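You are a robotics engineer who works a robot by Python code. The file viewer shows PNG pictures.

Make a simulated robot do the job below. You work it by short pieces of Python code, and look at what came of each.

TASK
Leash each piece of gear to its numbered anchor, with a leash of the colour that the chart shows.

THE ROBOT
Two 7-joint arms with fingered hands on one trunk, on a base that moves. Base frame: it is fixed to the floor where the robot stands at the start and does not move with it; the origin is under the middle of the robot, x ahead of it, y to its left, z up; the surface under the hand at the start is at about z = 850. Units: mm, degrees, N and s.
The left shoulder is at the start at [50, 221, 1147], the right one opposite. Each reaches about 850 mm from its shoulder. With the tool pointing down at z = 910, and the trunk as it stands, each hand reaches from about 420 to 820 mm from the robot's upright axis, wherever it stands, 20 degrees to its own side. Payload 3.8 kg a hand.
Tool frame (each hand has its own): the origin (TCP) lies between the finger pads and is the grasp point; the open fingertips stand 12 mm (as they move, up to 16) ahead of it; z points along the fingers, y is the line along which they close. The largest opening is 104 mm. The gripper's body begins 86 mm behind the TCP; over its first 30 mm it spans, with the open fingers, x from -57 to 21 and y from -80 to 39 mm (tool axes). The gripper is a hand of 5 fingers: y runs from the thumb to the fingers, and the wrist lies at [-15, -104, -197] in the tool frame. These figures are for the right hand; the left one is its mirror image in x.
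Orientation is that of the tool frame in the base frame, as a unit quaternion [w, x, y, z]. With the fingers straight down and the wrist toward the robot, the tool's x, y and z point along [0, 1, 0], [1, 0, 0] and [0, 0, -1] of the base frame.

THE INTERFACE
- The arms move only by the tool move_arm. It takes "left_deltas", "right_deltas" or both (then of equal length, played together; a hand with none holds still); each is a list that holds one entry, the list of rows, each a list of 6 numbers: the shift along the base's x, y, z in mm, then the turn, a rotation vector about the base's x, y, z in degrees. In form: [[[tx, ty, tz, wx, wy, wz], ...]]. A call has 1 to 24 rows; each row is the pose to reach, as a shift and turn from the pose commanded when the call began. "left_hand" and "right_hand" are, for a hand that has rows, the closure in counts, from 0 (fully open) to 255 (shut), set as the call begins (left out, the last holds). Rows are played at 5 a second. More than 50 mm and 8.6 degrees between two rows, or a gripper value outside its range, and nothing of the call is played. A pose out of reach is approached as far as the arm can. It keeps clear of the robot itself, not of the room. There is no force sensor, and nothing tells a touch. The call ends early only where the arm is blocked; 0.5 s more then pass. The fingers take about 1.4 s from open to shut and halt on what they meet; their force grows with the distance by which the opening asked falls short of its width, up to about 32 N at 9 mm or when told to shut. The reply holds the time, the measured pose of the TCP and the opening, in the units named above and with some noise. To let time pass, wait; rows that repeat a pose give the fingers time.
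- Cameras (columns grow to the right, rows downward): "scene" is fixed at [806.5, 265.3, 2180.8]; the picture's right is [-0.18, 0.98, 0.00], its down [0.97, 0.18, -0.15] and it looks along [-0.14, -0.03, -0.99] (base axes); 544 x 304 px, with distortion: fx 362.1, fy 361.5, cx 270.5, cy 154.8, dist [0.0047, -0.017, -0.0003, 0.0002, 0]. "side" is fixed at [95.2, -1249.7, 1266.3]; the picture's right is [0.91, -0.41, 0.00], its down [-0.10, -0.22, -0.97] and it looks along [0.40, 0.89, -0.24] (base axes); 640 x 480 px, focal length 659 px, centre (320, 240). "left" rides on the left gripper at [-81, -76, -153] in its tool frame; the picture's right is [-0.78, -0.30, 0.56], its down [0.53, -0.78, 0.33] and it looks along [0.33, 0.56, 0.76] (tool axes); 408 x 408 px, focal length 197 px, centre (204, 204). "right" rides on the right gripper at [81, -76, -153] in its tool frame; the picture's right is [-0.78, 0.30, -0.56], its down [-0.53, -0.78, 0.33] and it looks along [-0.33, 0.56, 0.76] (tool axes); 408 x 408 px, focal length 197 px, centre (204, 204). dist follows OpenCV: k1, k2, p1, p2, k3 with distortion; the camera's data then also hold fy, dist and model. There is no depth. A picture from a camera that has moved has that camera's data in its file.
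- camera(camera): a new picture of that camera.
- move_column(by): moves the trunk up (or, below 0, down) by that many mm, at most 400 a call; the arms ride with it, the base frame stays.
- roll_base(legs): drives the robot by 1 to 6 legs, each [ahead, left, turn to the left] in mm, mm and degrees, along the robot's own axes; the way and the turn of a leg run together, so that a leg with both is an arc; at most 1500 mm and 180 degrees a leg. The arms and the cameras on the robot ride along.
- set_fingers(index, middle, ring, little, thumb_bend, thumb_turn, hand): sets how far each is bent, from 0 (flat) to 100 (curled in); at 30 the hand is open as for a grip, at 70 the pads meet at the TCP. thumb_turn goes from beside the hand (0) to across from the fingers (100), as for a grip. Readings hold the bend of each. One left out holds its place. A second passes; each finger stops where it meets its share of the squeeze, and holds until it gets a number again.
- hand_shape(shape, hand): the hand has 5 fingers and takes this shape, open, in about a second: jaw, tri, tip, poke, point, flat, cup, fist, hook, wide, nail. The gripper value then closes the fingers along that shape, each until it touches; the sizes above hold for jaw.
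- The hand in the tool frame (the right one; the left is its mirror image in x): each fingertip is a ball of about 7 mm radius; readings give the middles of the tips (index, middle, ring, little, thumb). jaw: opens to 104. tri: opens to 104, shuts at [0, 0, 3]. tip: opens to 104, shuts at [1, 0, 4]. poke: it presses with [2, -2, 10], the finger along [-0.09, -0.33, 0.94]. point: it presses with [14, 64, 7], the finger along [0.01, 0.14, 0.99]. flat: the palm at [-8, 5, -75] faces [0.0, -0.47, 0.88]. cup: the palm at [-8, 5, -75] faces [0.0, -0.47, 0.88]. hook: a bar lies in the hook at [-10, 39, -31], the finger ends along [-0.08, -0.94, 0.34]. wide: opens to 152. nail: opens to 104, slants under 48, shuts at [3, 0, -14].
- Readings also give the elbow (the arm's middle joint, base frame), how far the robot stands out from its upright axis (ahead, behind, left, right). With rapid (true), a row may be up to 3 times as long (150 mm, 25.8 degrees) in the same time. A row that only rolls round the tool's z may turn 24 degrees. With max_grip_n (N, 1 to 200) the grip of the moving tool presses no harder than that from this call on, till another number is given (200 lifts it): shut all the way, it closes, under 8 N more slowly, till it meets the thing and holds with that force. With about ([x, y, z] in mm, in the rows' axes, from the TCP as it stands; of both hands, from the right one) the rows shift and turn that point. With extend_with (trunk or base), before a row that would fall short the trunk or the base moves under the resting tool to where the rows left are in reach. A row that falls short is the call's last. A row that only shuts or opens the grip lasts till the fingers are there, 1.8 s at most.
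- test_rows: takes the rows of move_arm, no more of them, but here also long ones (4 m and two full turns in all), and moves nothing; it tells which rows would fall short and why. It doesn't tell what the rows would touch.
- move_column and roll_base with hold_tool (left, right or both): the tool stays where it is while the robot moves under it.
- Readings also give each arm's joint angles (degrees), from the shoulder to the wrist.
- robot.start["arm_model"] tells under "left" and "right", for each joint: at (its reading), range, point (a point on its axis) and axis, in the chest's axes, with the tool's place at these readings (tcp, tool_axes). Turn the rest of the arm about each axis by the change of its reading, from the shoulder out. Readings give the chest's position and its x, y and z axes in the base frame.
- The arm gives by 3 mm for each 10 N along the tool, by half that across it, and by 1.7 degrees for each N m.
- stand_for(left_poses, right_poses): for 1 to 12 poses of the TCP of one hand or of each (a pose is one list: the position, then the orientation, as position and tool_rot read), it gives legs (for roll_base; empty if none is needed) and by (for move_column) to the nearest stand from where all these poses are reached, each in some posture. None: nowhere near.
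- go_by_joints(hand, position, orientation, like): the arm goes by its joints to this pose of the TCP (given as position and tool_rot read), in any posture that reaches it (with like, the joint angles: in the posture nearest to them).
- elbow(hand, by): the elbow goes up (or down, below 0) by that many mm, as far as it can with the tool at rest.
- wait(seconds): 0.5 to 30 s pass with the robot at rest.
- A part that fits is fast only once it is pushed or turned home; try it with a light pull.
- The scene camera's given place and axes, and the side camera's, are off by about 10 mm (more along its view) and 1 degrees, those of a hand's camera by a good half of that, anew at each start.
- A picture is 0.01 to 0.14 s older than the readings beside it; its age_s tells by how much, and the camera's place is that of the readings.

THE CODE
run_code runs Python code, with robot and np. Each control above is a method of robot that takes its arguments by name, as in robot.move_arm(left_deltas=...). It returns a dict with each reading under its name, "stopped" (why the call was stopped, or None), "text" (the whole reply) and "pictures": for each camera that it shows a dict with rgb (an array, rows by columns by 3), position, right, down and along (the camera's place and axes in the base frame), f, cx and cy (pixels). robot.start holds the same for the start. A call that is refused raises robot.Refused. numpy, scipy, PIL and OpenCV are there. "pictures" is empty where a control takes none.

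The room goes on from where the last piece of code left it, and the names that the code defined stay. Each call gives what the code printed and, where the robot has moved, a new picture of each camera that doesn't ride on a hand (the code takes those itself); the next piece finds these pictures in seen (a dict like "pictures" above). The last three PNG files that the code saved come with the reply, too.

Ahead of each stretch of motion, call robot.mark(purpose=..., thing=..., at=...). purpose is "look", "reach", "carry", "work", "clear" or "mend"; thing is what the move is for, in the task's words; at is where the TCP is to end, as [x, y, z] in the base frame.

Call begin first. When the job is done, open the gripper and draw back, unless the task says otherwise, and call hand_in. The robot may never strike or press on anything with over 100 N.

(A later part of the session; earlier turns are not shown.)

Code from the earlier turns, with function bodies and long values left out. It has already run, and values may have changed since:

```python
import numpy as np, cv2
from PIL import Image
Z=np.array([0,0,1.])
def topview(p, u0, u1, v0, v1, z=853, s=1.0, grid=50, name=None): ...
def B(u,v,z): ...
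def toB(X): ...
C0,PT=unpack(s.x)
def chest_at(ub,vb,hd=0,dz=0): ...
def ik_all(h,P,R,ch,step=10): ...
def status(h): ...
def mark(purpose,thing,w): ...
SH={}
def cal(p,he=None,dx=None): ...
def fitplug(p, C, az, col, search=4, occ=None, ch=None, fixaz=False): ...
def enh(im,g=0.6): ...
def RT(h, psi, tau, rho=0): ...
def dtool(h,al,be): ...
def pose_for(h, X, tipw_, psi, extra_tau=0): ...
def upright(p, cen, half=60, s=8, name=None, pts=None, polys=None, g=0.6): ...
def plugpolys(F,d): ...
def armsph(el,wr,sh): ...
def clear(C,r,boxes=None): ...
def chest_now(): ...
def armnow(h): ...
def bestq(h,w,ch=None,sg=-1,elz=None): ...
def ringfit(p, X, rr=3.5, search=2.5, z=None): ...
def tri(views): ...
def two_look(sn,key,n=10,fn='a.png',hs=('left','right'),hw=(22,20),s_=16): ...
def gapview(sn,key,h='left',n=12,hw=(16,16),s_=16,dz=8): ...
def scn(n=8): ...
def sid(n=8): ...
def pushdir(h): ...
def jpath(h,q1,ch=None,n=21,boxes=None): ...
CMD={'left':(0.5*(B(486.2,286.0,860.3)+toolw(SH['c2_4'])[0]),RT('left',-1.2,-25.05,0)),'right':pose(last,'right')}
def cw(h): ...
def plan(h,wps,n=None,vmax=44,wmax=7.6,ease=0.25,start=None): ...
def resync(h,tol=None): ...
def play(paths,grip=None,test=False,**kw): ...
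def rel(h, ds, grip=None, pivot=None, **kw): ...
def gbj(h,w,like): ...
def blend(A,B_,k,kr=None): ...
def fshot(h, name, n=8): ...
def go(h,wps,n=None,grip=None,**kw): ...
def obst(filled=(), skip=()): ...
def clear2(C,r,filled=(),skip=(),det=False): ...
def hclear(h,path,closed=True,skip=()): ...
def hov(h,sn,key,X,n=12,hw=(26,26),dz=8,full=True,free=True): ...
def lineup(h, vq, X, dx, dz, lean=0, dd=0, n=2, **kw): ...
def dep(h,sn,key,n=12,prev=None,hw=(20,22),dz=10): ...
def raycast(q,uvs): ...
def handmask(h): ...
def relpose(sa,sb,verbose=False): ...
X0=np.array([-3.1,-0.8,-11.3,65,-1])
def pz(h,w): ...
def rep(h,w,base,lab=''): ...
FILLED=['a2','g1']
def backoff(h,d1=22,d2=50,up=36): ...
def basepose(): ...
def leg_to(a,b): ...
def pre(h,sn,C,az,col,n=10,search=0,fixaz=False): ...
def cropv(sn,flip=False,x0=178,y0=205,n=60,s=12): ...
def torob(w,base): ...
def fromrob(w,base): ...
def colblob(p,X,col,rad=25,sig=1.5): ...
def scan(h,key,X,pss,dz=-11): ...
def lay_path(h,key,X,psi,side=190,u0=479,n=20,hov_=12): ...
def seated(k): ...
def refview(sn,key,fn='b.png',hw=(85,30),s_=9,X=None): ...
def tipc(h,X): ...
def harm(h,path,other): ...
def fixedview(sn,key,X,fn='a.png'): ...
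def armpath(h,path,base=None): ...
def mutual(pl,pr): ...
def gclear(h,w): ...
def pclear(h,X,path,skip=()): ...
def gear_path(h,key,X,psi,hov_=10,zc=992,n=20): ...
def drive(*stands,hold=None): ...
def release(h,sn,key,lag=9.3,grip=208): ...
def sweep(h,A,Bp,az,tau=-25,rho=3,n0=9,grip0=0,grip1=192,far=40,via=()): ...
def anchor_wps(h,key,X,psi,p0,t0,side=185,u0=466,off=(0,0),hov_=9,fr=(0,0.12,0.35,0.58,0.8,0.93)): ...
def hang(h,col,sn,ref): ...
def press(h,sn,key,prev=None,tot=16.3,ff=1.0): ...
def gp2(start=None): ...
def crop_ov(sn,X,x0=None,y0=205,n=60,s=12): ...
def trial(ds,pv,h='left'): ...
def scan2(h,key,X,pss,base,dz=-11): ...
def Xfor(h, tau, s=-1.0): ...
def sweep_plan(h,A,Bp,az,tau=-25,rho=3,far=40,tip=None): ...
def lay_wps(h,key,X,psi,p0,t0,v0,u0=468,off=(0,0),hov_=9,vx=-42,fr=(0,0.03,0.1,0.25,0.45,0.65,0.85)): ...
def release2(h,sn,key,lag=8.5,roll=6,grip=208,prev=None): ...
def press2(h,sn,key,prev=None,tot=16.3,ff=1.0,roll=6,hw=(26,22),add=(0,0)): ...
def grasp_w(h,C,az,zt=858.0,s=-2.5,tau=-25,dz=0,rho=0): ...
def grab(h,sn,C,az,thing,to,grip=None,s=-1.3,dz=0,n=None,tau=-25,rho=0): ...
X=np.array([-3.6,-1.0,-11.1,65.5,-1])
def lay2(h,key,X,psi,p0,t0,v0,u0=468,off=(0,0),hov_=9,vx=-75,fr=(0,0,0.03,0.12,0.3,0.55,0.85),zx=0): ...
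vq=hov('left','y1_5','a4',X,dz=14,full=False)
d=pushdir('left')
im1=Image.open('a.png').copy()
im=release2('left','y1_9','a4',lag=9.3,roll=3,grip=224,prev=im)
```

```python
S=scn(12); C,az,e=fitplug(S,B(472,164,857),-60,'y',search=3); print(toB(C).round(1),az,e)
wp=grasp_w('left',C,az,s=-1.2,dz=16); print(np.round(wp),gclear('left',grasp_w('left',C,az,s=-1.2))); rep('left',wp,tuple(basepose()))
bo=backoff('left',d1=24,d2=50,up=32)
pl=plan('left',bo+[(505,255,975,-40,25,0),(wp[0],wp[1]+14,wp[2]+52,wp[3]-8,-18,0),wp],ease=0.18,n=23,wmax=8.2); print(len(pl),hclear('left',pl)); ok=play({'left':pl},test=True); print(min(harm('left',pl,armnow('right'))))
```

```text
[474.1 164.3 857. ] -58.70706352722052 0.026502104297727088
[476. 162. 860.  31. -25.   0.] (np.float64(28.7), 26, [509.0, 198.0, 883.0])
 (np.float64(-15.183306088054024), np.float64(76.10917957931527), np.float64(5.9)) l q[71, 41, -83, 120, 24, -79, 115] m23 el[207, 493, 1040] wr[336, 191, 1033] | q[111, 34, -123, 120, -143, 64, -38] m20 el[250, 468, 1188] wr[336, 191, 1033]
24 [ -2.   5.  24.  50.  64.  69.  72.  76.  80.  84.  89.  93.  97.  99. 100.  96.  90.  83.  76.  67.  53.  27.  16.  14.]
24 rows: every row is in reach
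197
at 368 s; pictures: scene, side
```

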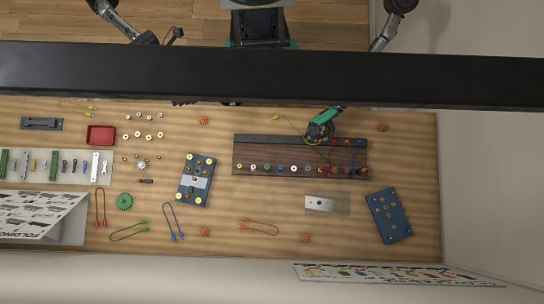

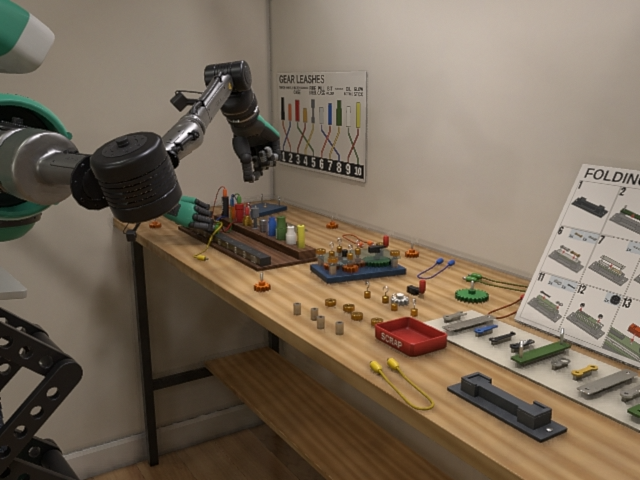

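```python
go('left',bo,n=5); p=fshot('left','y1_10',10); refview('y1_10','a4','b.png',hw=(125,36),s_=6.4)
pl=plan('left',[(505,255,975,-40,25,0),(wp[0],wp[1]+14,wp[2]+52,wp[3]-8,-18,0),wp],ease=0.18,wmax=8.2); print(len(pl)); assert play({'left':pl},test=True)
mark('reach','yellow leash, second plug',wp)
play({'left':pl},grip={'left':196}); status('left')
C,az=pre('left','y2_0',C,az,'y')
```

```text
y1_10 read-cmd [ 2.1 -0.9 -1.2]
22
22 rows: every row is in reach
left t 373.8 pos [477.7 159.8 858.9] psi,tau,roll [ 31.  -24.8   0.2] w 23.7 tips [-2.2, 18.8, -13.7] [-1.6, -21.0, -15.3] el [ 237.  480. 1147.] q [ 100.   38. -112.  119.   34.  -68.  133.]
y2_0 read-cmd [ 1.6 -1.9 -1.5]
plug [471.8 162.8 857. ] -58.2 rms 0.054 tips [490.6 174.3 873.1] [455.9 154.8 874.4]
at 374 s; pictures: scene, side, b.png, a.png
```

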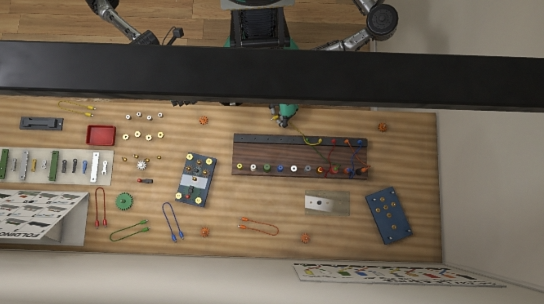

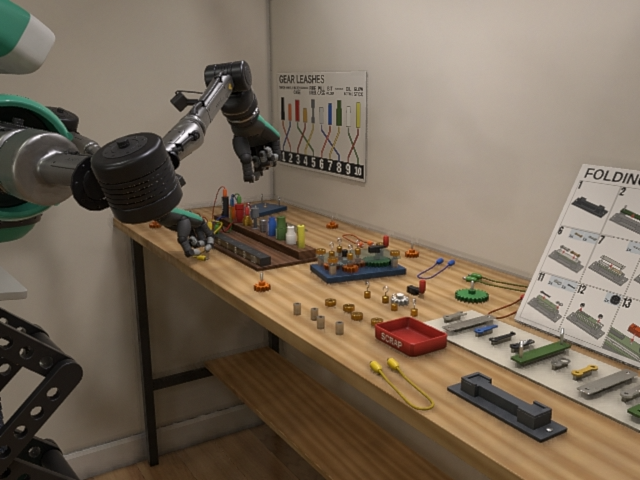

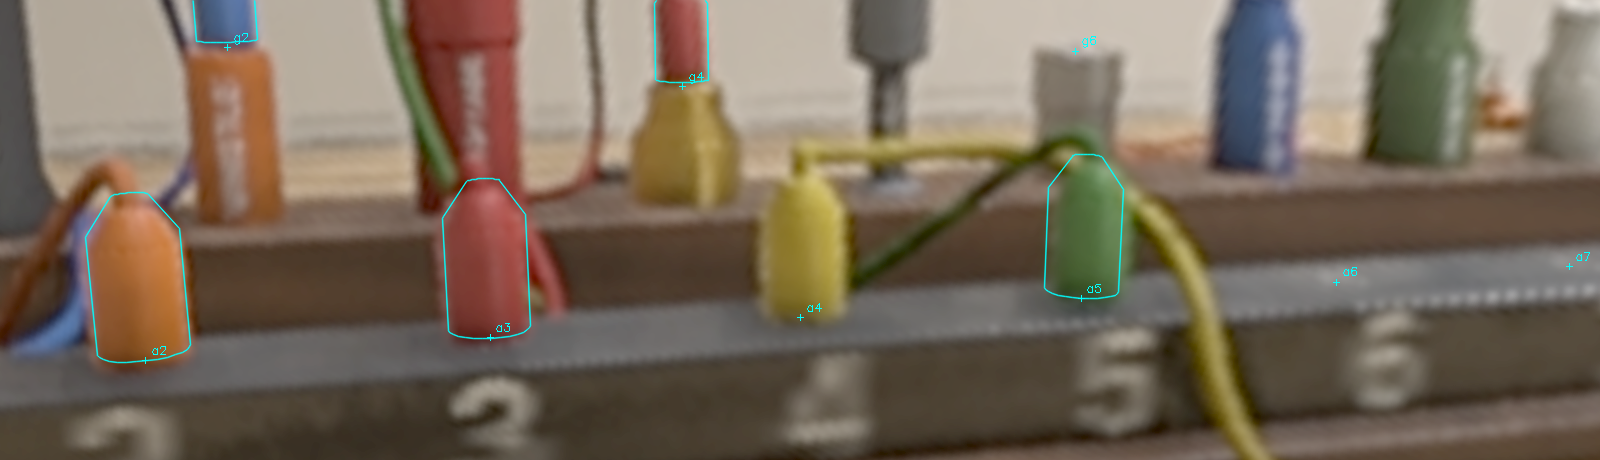

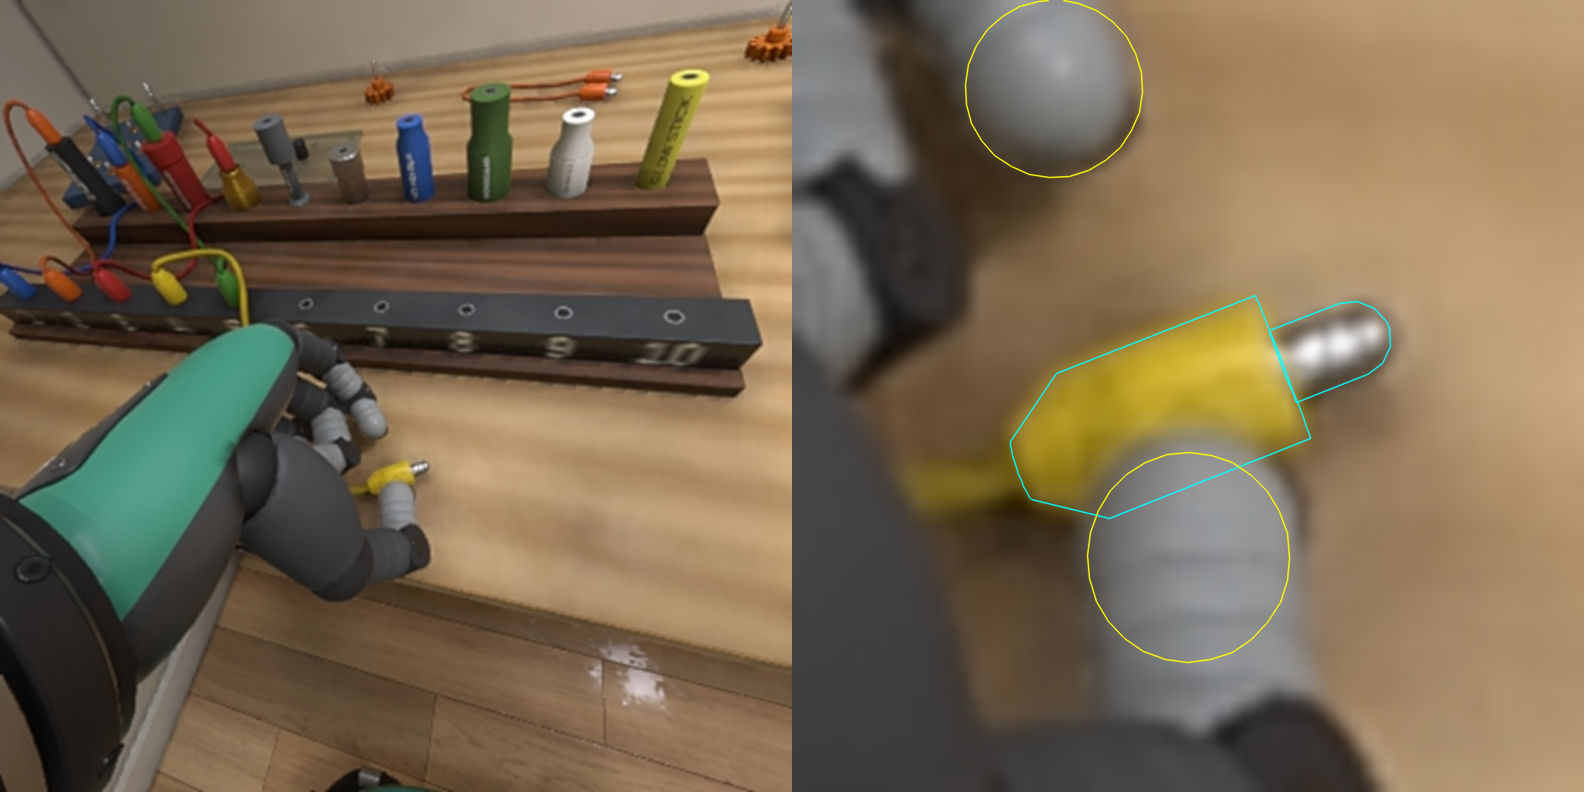

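```python
for _ in range(3): fshot('left','y2_0',3)
C,az=pre('left','y2_0',C,az,'y')
wg=pose_for('left',X0,PT['g5']+Z*10,-30)
X=grab('left','y2_1',C,az,'yellow leash, second plug to the fire steel',wg,s=-1.2,dz=0)
```

```text
y2_0 read-cmd [ 1.1 -1.4 -1. ]
y2_0 read-cmd [ 0.8 -1.  -0.7]
y2_0 read-cmd [ 0.6 -0.7 -0.5]
y2_0 read-cmd [ 0.4 -0.5 -0.4]
plug [472.3 161.6 857. ] -58.3 rms 0.057 tips [491.5 173.2 872.3] [456.8 153.8 873.7]
left t 374.8 pos [472.2 160.4 844.5] psi,tau,roll [ 32.1 -24.9  -0. ] w 23.7 tips [-2.2, 18.8, -13.7] [-1.6, -21.0, -15.3] el [ 241.  478. 1136.] q [  98.   37. -113.  118.   32.  -69.  135.]
left t 376.1 pos [472.2 160.5 844.7] psi,tau,roll [ 32.1 -24.9  -0. ] w 7.3 tips [-4.6, 8.5, -14.2] [-2.2, -12.9, -15.8] el [ 241.  478. 1137.] q [  98.   37. -113.  118.   32.  -69.  135.]
left t 377.3 pos [473.2 159.6 872. ] psi,tau,roll [ 32.1 -24.9  -0. ] w 6.4 tips [-4.6, 8.5, -14.2] [-2.8, -13.6, -14.4] el [ 234.  484. 1153.] q [ 101.   38. -111.  120.   36.  -70.  134.]
y2_1 read-cmd [-1.4  0.4  0. ]
X [ -3.3  -0.8 -11.2  65.   -1. ]
at 377 s; pictures: scene, side, a.png, b.png
```

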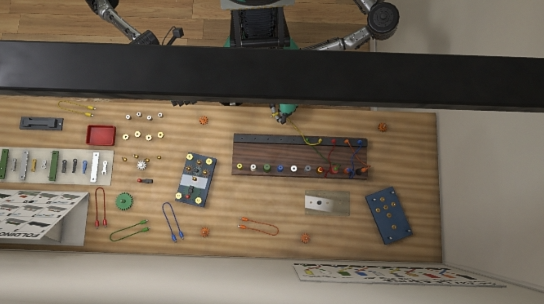

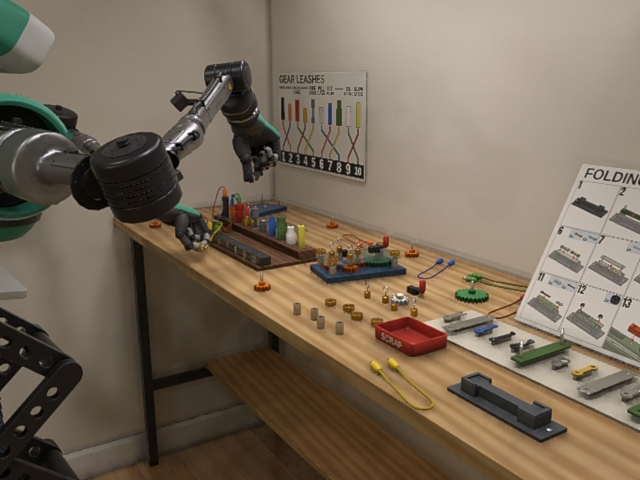

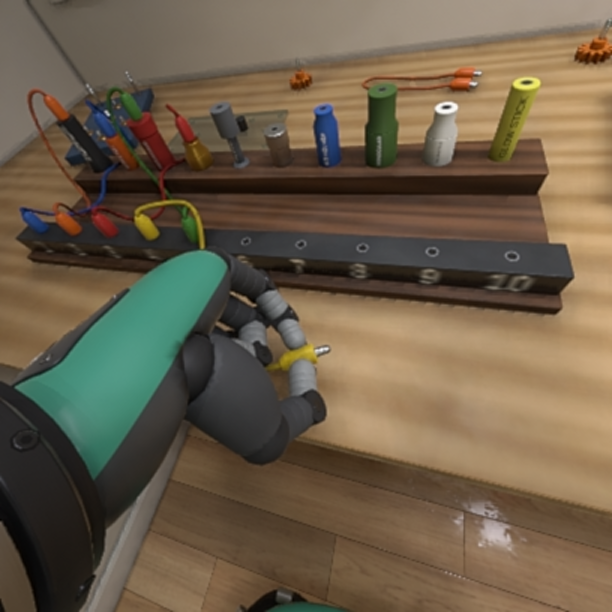

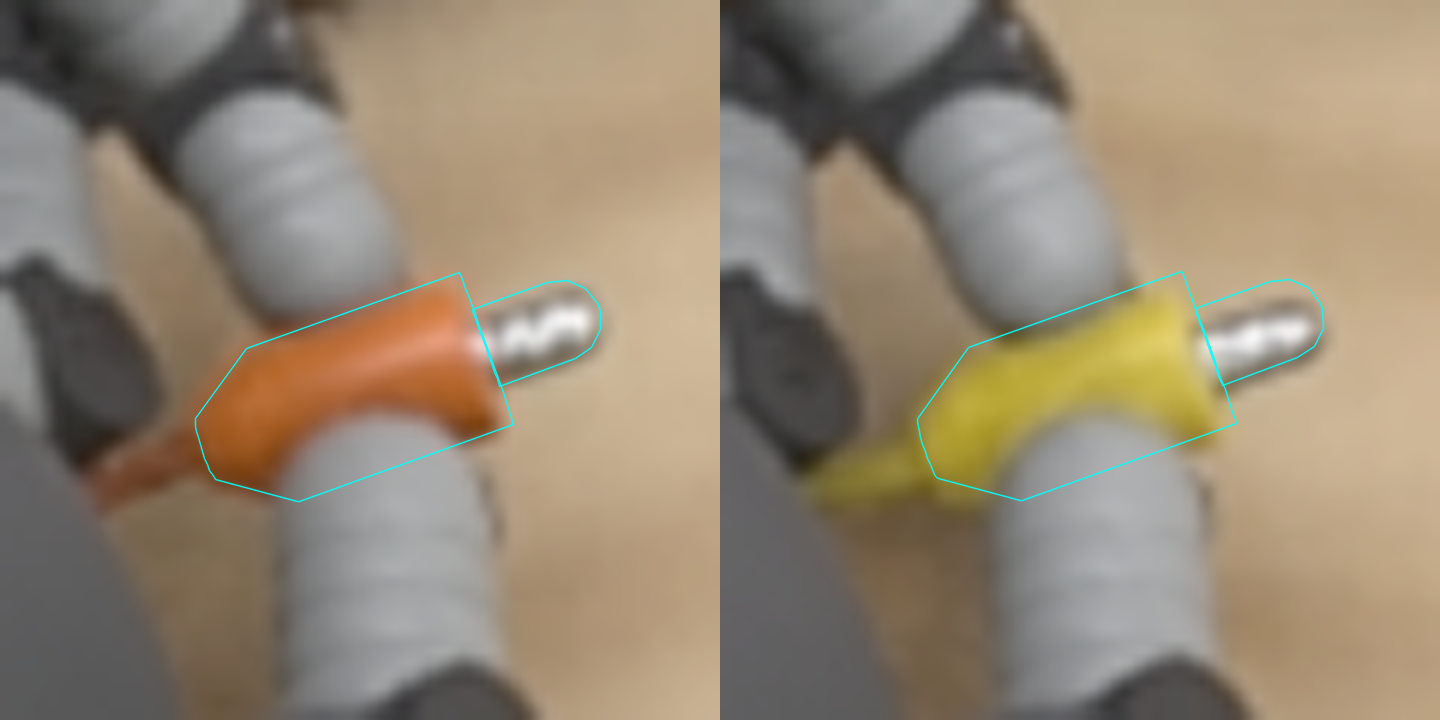

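```python
X=np.array([-2.8,-1.1,-11.1,65,-1]); wg=pose_for('left',X,PT['g5']+Z*10,-34)
pl=plan('left',[(492,195,950,20,-12,0),(570,245,1058,-2,20,0),(648,272,1062,-22,46,0),(wg[0]-4,wg[1]-3,wg[2]+34,-33,wg[4]-3,wg[5]),wg],ease=0.2,n=21); print(len(pl),hclear('left',pl),pclear('left',X,pl)); assert play({'left':pl},test=True)
print(min(harm('left',pl,armnow('right'))))
mark('carry','yellow leash, second plug to the fire steel',wg)
play({'left':pl}); status('left')
def neigh(sn,keys,fn='c.png'):
    q=cal(SH[sn]); ims=[]
    for k in keys:
        pol=[plugpolys(*seated(k))[0]] if k in FILLED else None
        im_,_=upright(q,PT[k],(15,24),9,None,{k:PT[k]},pol,g=0.6); ims.append(im_)
    Image.fromarray(np.hstack(ims)).save(fn); d_=[toB(PT[k]-q['position']) for k in keys]; print('view az',[round(np.degrees(np.arctan2(x[1],x[0]))) for x in d_])
vq=hov('left','y2_2','g5',X,dz=14); neigh('y2_2',('g2','g3','g4','g5','g6','g7'))
```

```text
21 [ 27.  37.  56.  73.  93. 105. 120. 133. 145. 152. 150. 146. 139. 134. 131. 120.  95.  61.  35.  24.  22.] [31, 40, 61, 80, 95, 112, 127, 135, 143, 146, 145, 144, 134, 126, 120, 108, 82, 48, 22, 11, 9]
21 rows: every row is in reach
187
left t 381.8 pos [679.3 293.2 959.1] psi,tau,roll [-34.1  65.   -1.3] w 6.2 tips [-4.6, 8.5, -14.2] [-2.2, -11.7, -15.6] el [ 277.  406. 1201.] q [ 111.   20. -125.   82.   24.  -58.   38.]
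y2_2 read-cmd [-1.5  2.3 -0.9]
tip-hole [-0.44  0.65  9.75] w 6.2 [-4.6, 8.5, -14.2] [-2.2, -11.7, -15.6]
view az [57, 50, 42, 31, 16, -2]
at 382 s; pictures: scene, side, a.png, b.png, c.png
```

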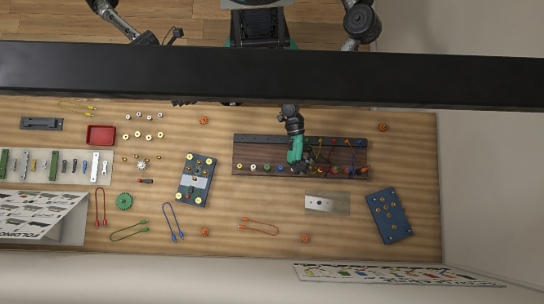

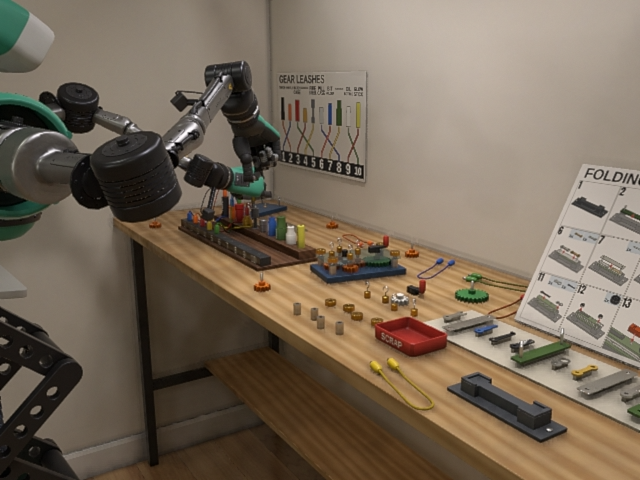

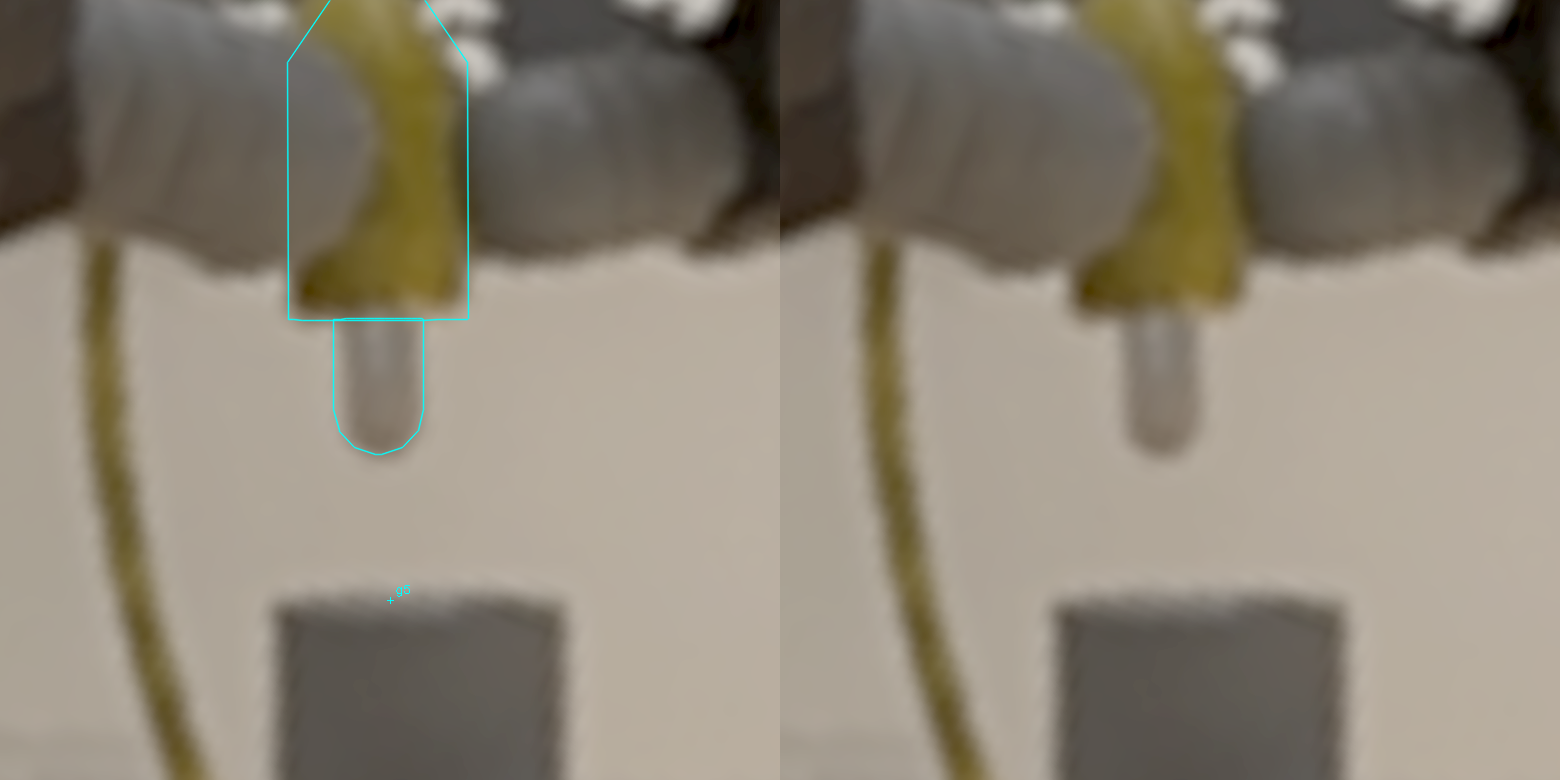

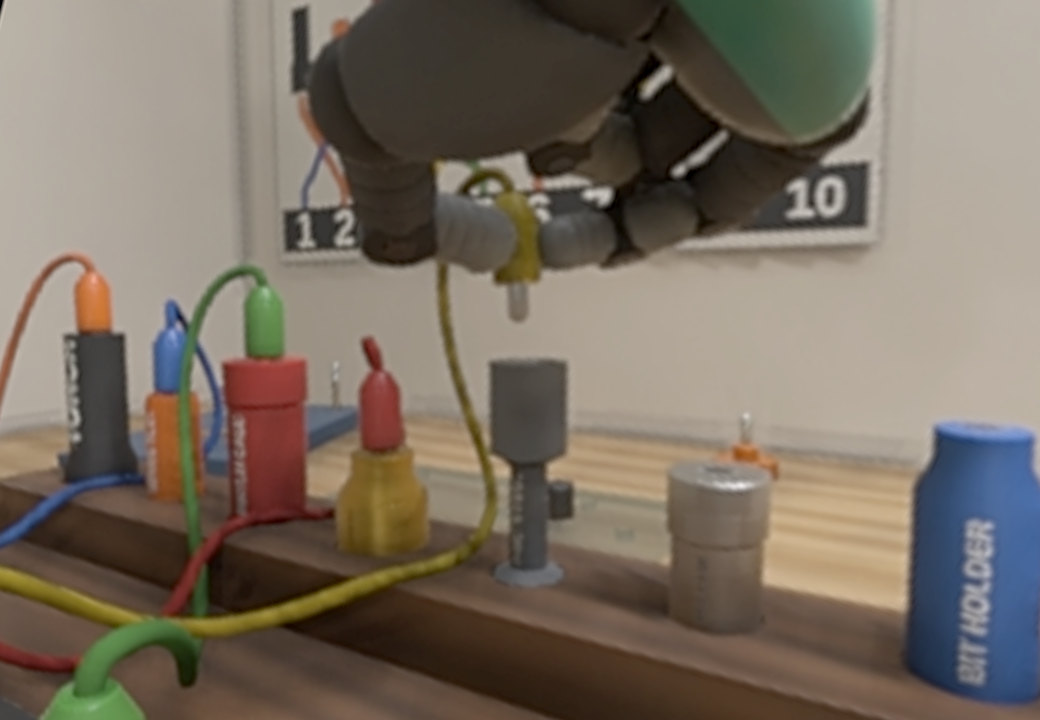

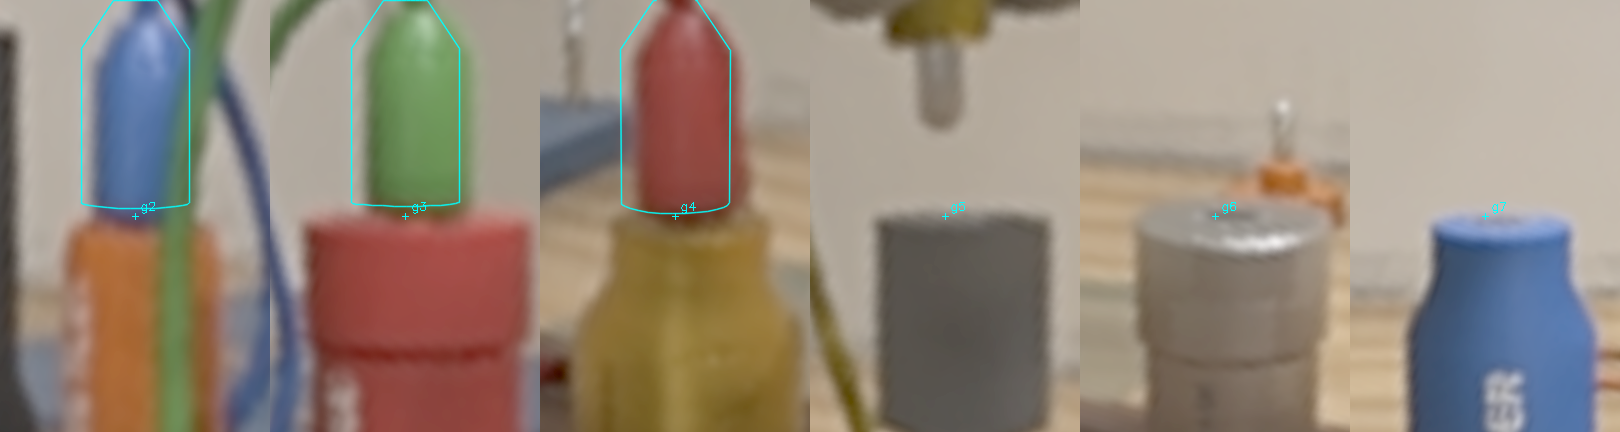

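```python
mark('work','yellow leash, plug into the fire steel',pose_for('left',X,PT['g5']-Z*8,-34))
def lineup(h,vq,X,dx,dz,lean=0,dd=0,n=3,**kw):
    a=vq['along']*[1,1,0]; a/=np.linalg.norm(a); r_=toB(vq['right']); a=toB(a)
    P,R=CMD[h]; tip=P+R@(X[:3]+18.5*dtool(h,*X[3:]))
    ds=[tuple(r_*dx+a*dd+[0,0,dz*f_])+tuple(a*lean) for f_ in ([0.3,0.6,0.85,1] if n==4 else [0.45,0.8,1] if n==3 else [0.6,1] if n==2 else [1])]
    return rel(h,ds,pivot=tip,**kw)
lineup('left',vq,X,2.7,-12.0,0,-1.0,n=4,grip=255,max_grip_n=8)
im=dep('left','y2_3','g5',hw=(26,22))
```

```text
y2_3 lag(read-cmd) [0.2 0.4 1.1] w 4.7 [-3.9, 9.7, -12.7] [-2.3, -11.8, -15.2]
at 383 s; pictures: scene, side, a.png
```

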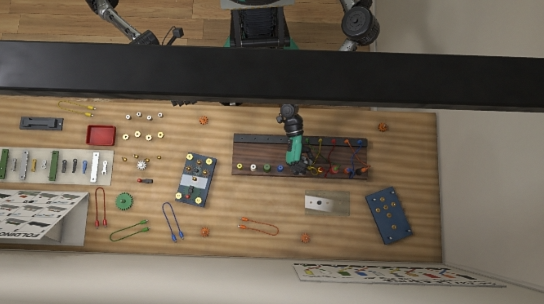

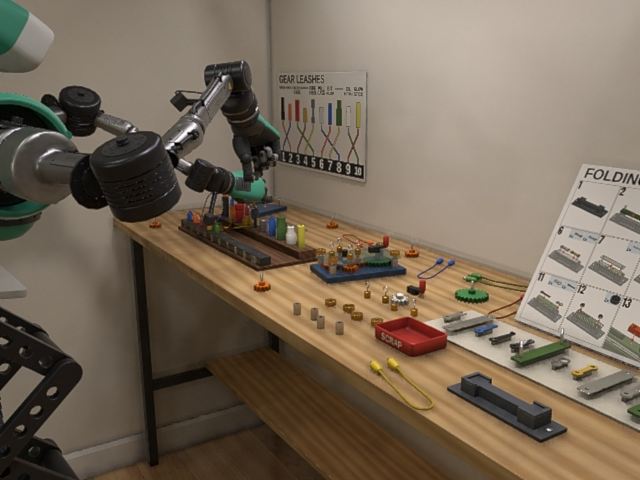

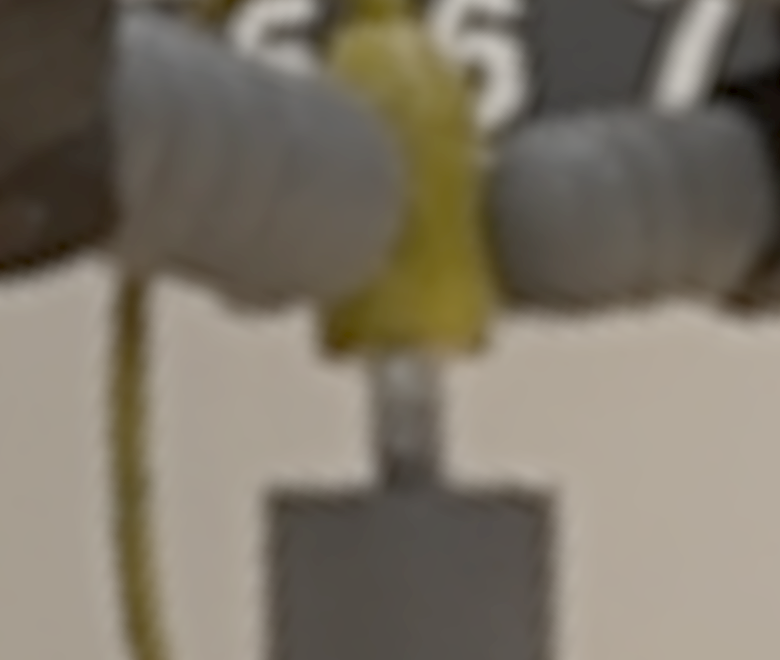

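```python
im=press2('left','y2_4','g5',prev=im,tot=16.3,ff=0.8,roll=3)
```

```text
y2_4 lag(read-cmd) [-0.8 -0.7  8.2] w 3.0 [-2.8, 7.9, -13.1] [-0.7, -11.0, -15.7]
camera below top 8.1 roll -4.1
at 385 s; pictures: scene, side, a.png
```

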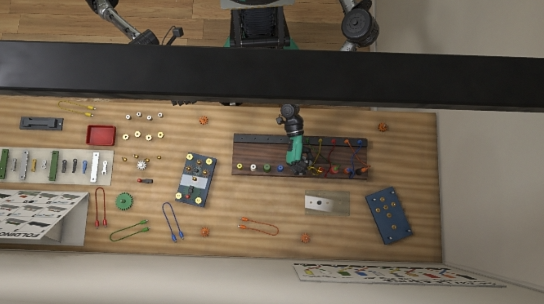

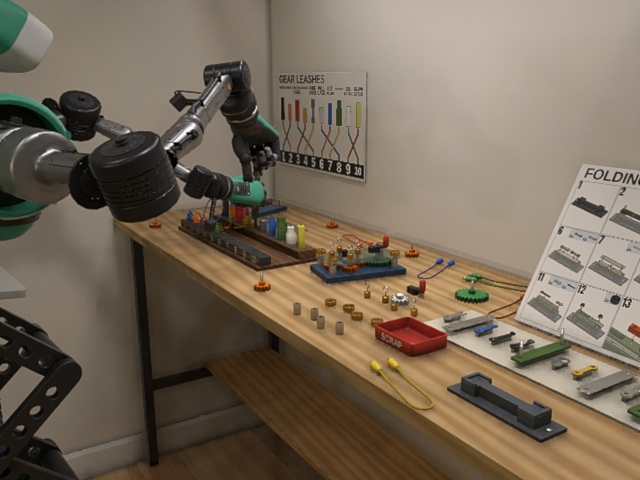

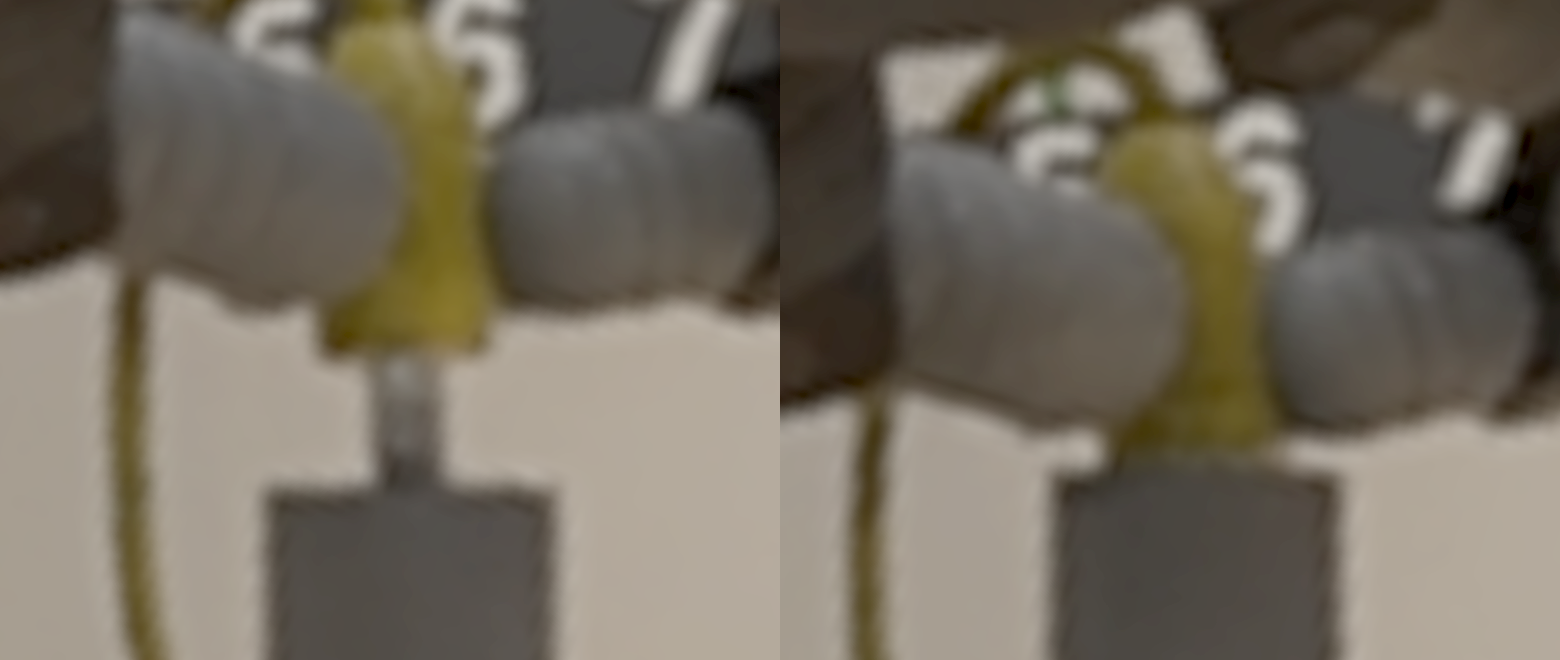

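```python
mark('clear','yellow leash, plug in the fire steel',(650,255,1000))
im=release2('left','y2_5','g5',lag=10.3,roll=3,grip=208,prev=im)
S=scn(16); Image.fromarray(enh(topview(S,760,1000,-520,-40,857,3,50),0.8)).save('b.png')
bA_=B(921,-158,857); wA=grasp_w('right',bA_,22); print(np.round(wA))
def allq(h,w,base,n=8,mm=12):
    sol=[s_ for s_ in ik_all(h,B(*w[:3]),RT(h,*w[3:]),chest_at(*base),n) if s_[1]>mm]; out={}
    for s_ in sol:
        k=(s_[0][1]>88,s_[0][5]>0,s_[0][4]>0)
        if k not in out or s_[1]>out[k][1]: out[k]=s_
    print(base,' | '.join('q%s m%d el%s'%(s_[0].round().astype(int).tolist(),s_[1],s_[2].round().astype(int).tolist()) for s_ in out.values()) or 'NONE')
for base in[(260,150,0),(260,250,0),(260,350,0),(240,200,-10),(240,300,-10),(225,250,-20),(240,100,10),(240,250,10),(260,50,0)]: allq('right',wA,base)
```

```text
y2_5 lag(read-cmd) [0.1 0.3 0.6] w 19.5 [-2.9, 16.8, -14.3] [-3.5, -17.6, -14.6]
[ 923. -158.  844.  -68.  -25.    0.]
(260, 150, 0) q[87, 48, -95, 84, 38, -70, 128] m43 el[525, -267, 1101] | q[39, 12, -8, 84, -15, -81, 80] m34 el[482, -127, 915] | q[39, -5, 9, 84, 150, 75, -115] m14 el[485, -50, 912] | q[102, 44, -118, 84, -132, 63, -44] m28 el[538, -257, 1150]
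(260, 250, 0) q[83, 56, -89, 79, 39, -61, 117] m53 el[491, -198, 1097] | q[39, 22, -3, 79, -4, -75, 74] m40 el[476, -80, 930] | q[47, -9, 32, 79, 147, 65, -134] m14 el[514, 56, 936] | q[101, 54, -116, 79, -132, 55, -55] m30 el[505, -191, 1143]
(260, 350, 0) q[78, 60, -82, 67, 45, -51, 102] m63 el[473, -109, 1091] | q[96, 59, -111, 67, -127, 45, -71] m36 el[485, -107, 1130] | q[44, 23, 11, 67, -3, -66, 59] m45 el[491, 11, 947] | q[61, -4, 54, 67, 143, 56, -152] m18 el[555, 127, 984]
(240, 200, -10) q[86, 30, -93, 62, 41, -61, 115] m53 el[487, -192, 1090] | q[55, 13, -26, 62, -3, -71, 84] m35 el[468, -118, 971] | q[52, -8, 8, 62, 149, 66, -115] m14 el[477, -27, 959] | q[96, 29, -111, 62, -128, 56, -59] m35 el[496, -187, 1126]
(240, 300, -10) q[72, 32, -60, 52, 29, -58, 92] m50 el[465, -99, 1043] | q[93, 34, -108, 52, -123, 47, -73] m39 el[480, -108, 1116] | q[58, 14, -12, 52, -4, -62, 70] m37 el[472, -32, 985] | q[61, -7, 31, 52, 143, 56, -131] m15 el[501, 51, 993]
(225, 250, -20) NONE
(240, 100, 10) q[86, 56, -95, 89, 38, -75, 134] m38 el[548, -299, 1104] | q[34, 9, 3, 89, -22, -83, 78] m32 el[487, -129, 901] | q[36, -3, 14, 89, 147, 78, -112] m16 el[486, -75, 902] | q[96, 55, -109, 89, -137, 71, -42] m26 el[556, -294, 1130]
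(240, 250, 10) q[74, 70, -80, 84, 39, -61, 117] m53 el[491, -198, 1098] | q[33, 22, 15, 84, -8, -75, 68] m40 el[484, -50, 915] | q[50, -7, 47, 84, 145, 64, -142] m16 el[533, 89, 941] | q[-50, 130, 14, 84, 60, -38, 142] m16 el[544, -142, 1226] | q[-50, 130, 14, 84, -120, 38, -38] m16 el[544, -142, 1226] | q[104, 68, -120, 84, -133, 54, -54] m26 el[506, -192, 1147]
(260, 50, 0) q[89, 35, -98, 83, 39, -78, 136] m35 el[562, -316, 1102] | q[41, 5, -18, 83, -20, -86, 89] m28 el[493, -190, 918] | q[39, -5, -7, 83, 148, 82, -100] m15 el[484, -140, 912] | q[102, 32, -117, 83, -130, 71, -37] m30 el[573, -303, 1149]
at 387 s; pictures: scene, side, a.png, b.png
```

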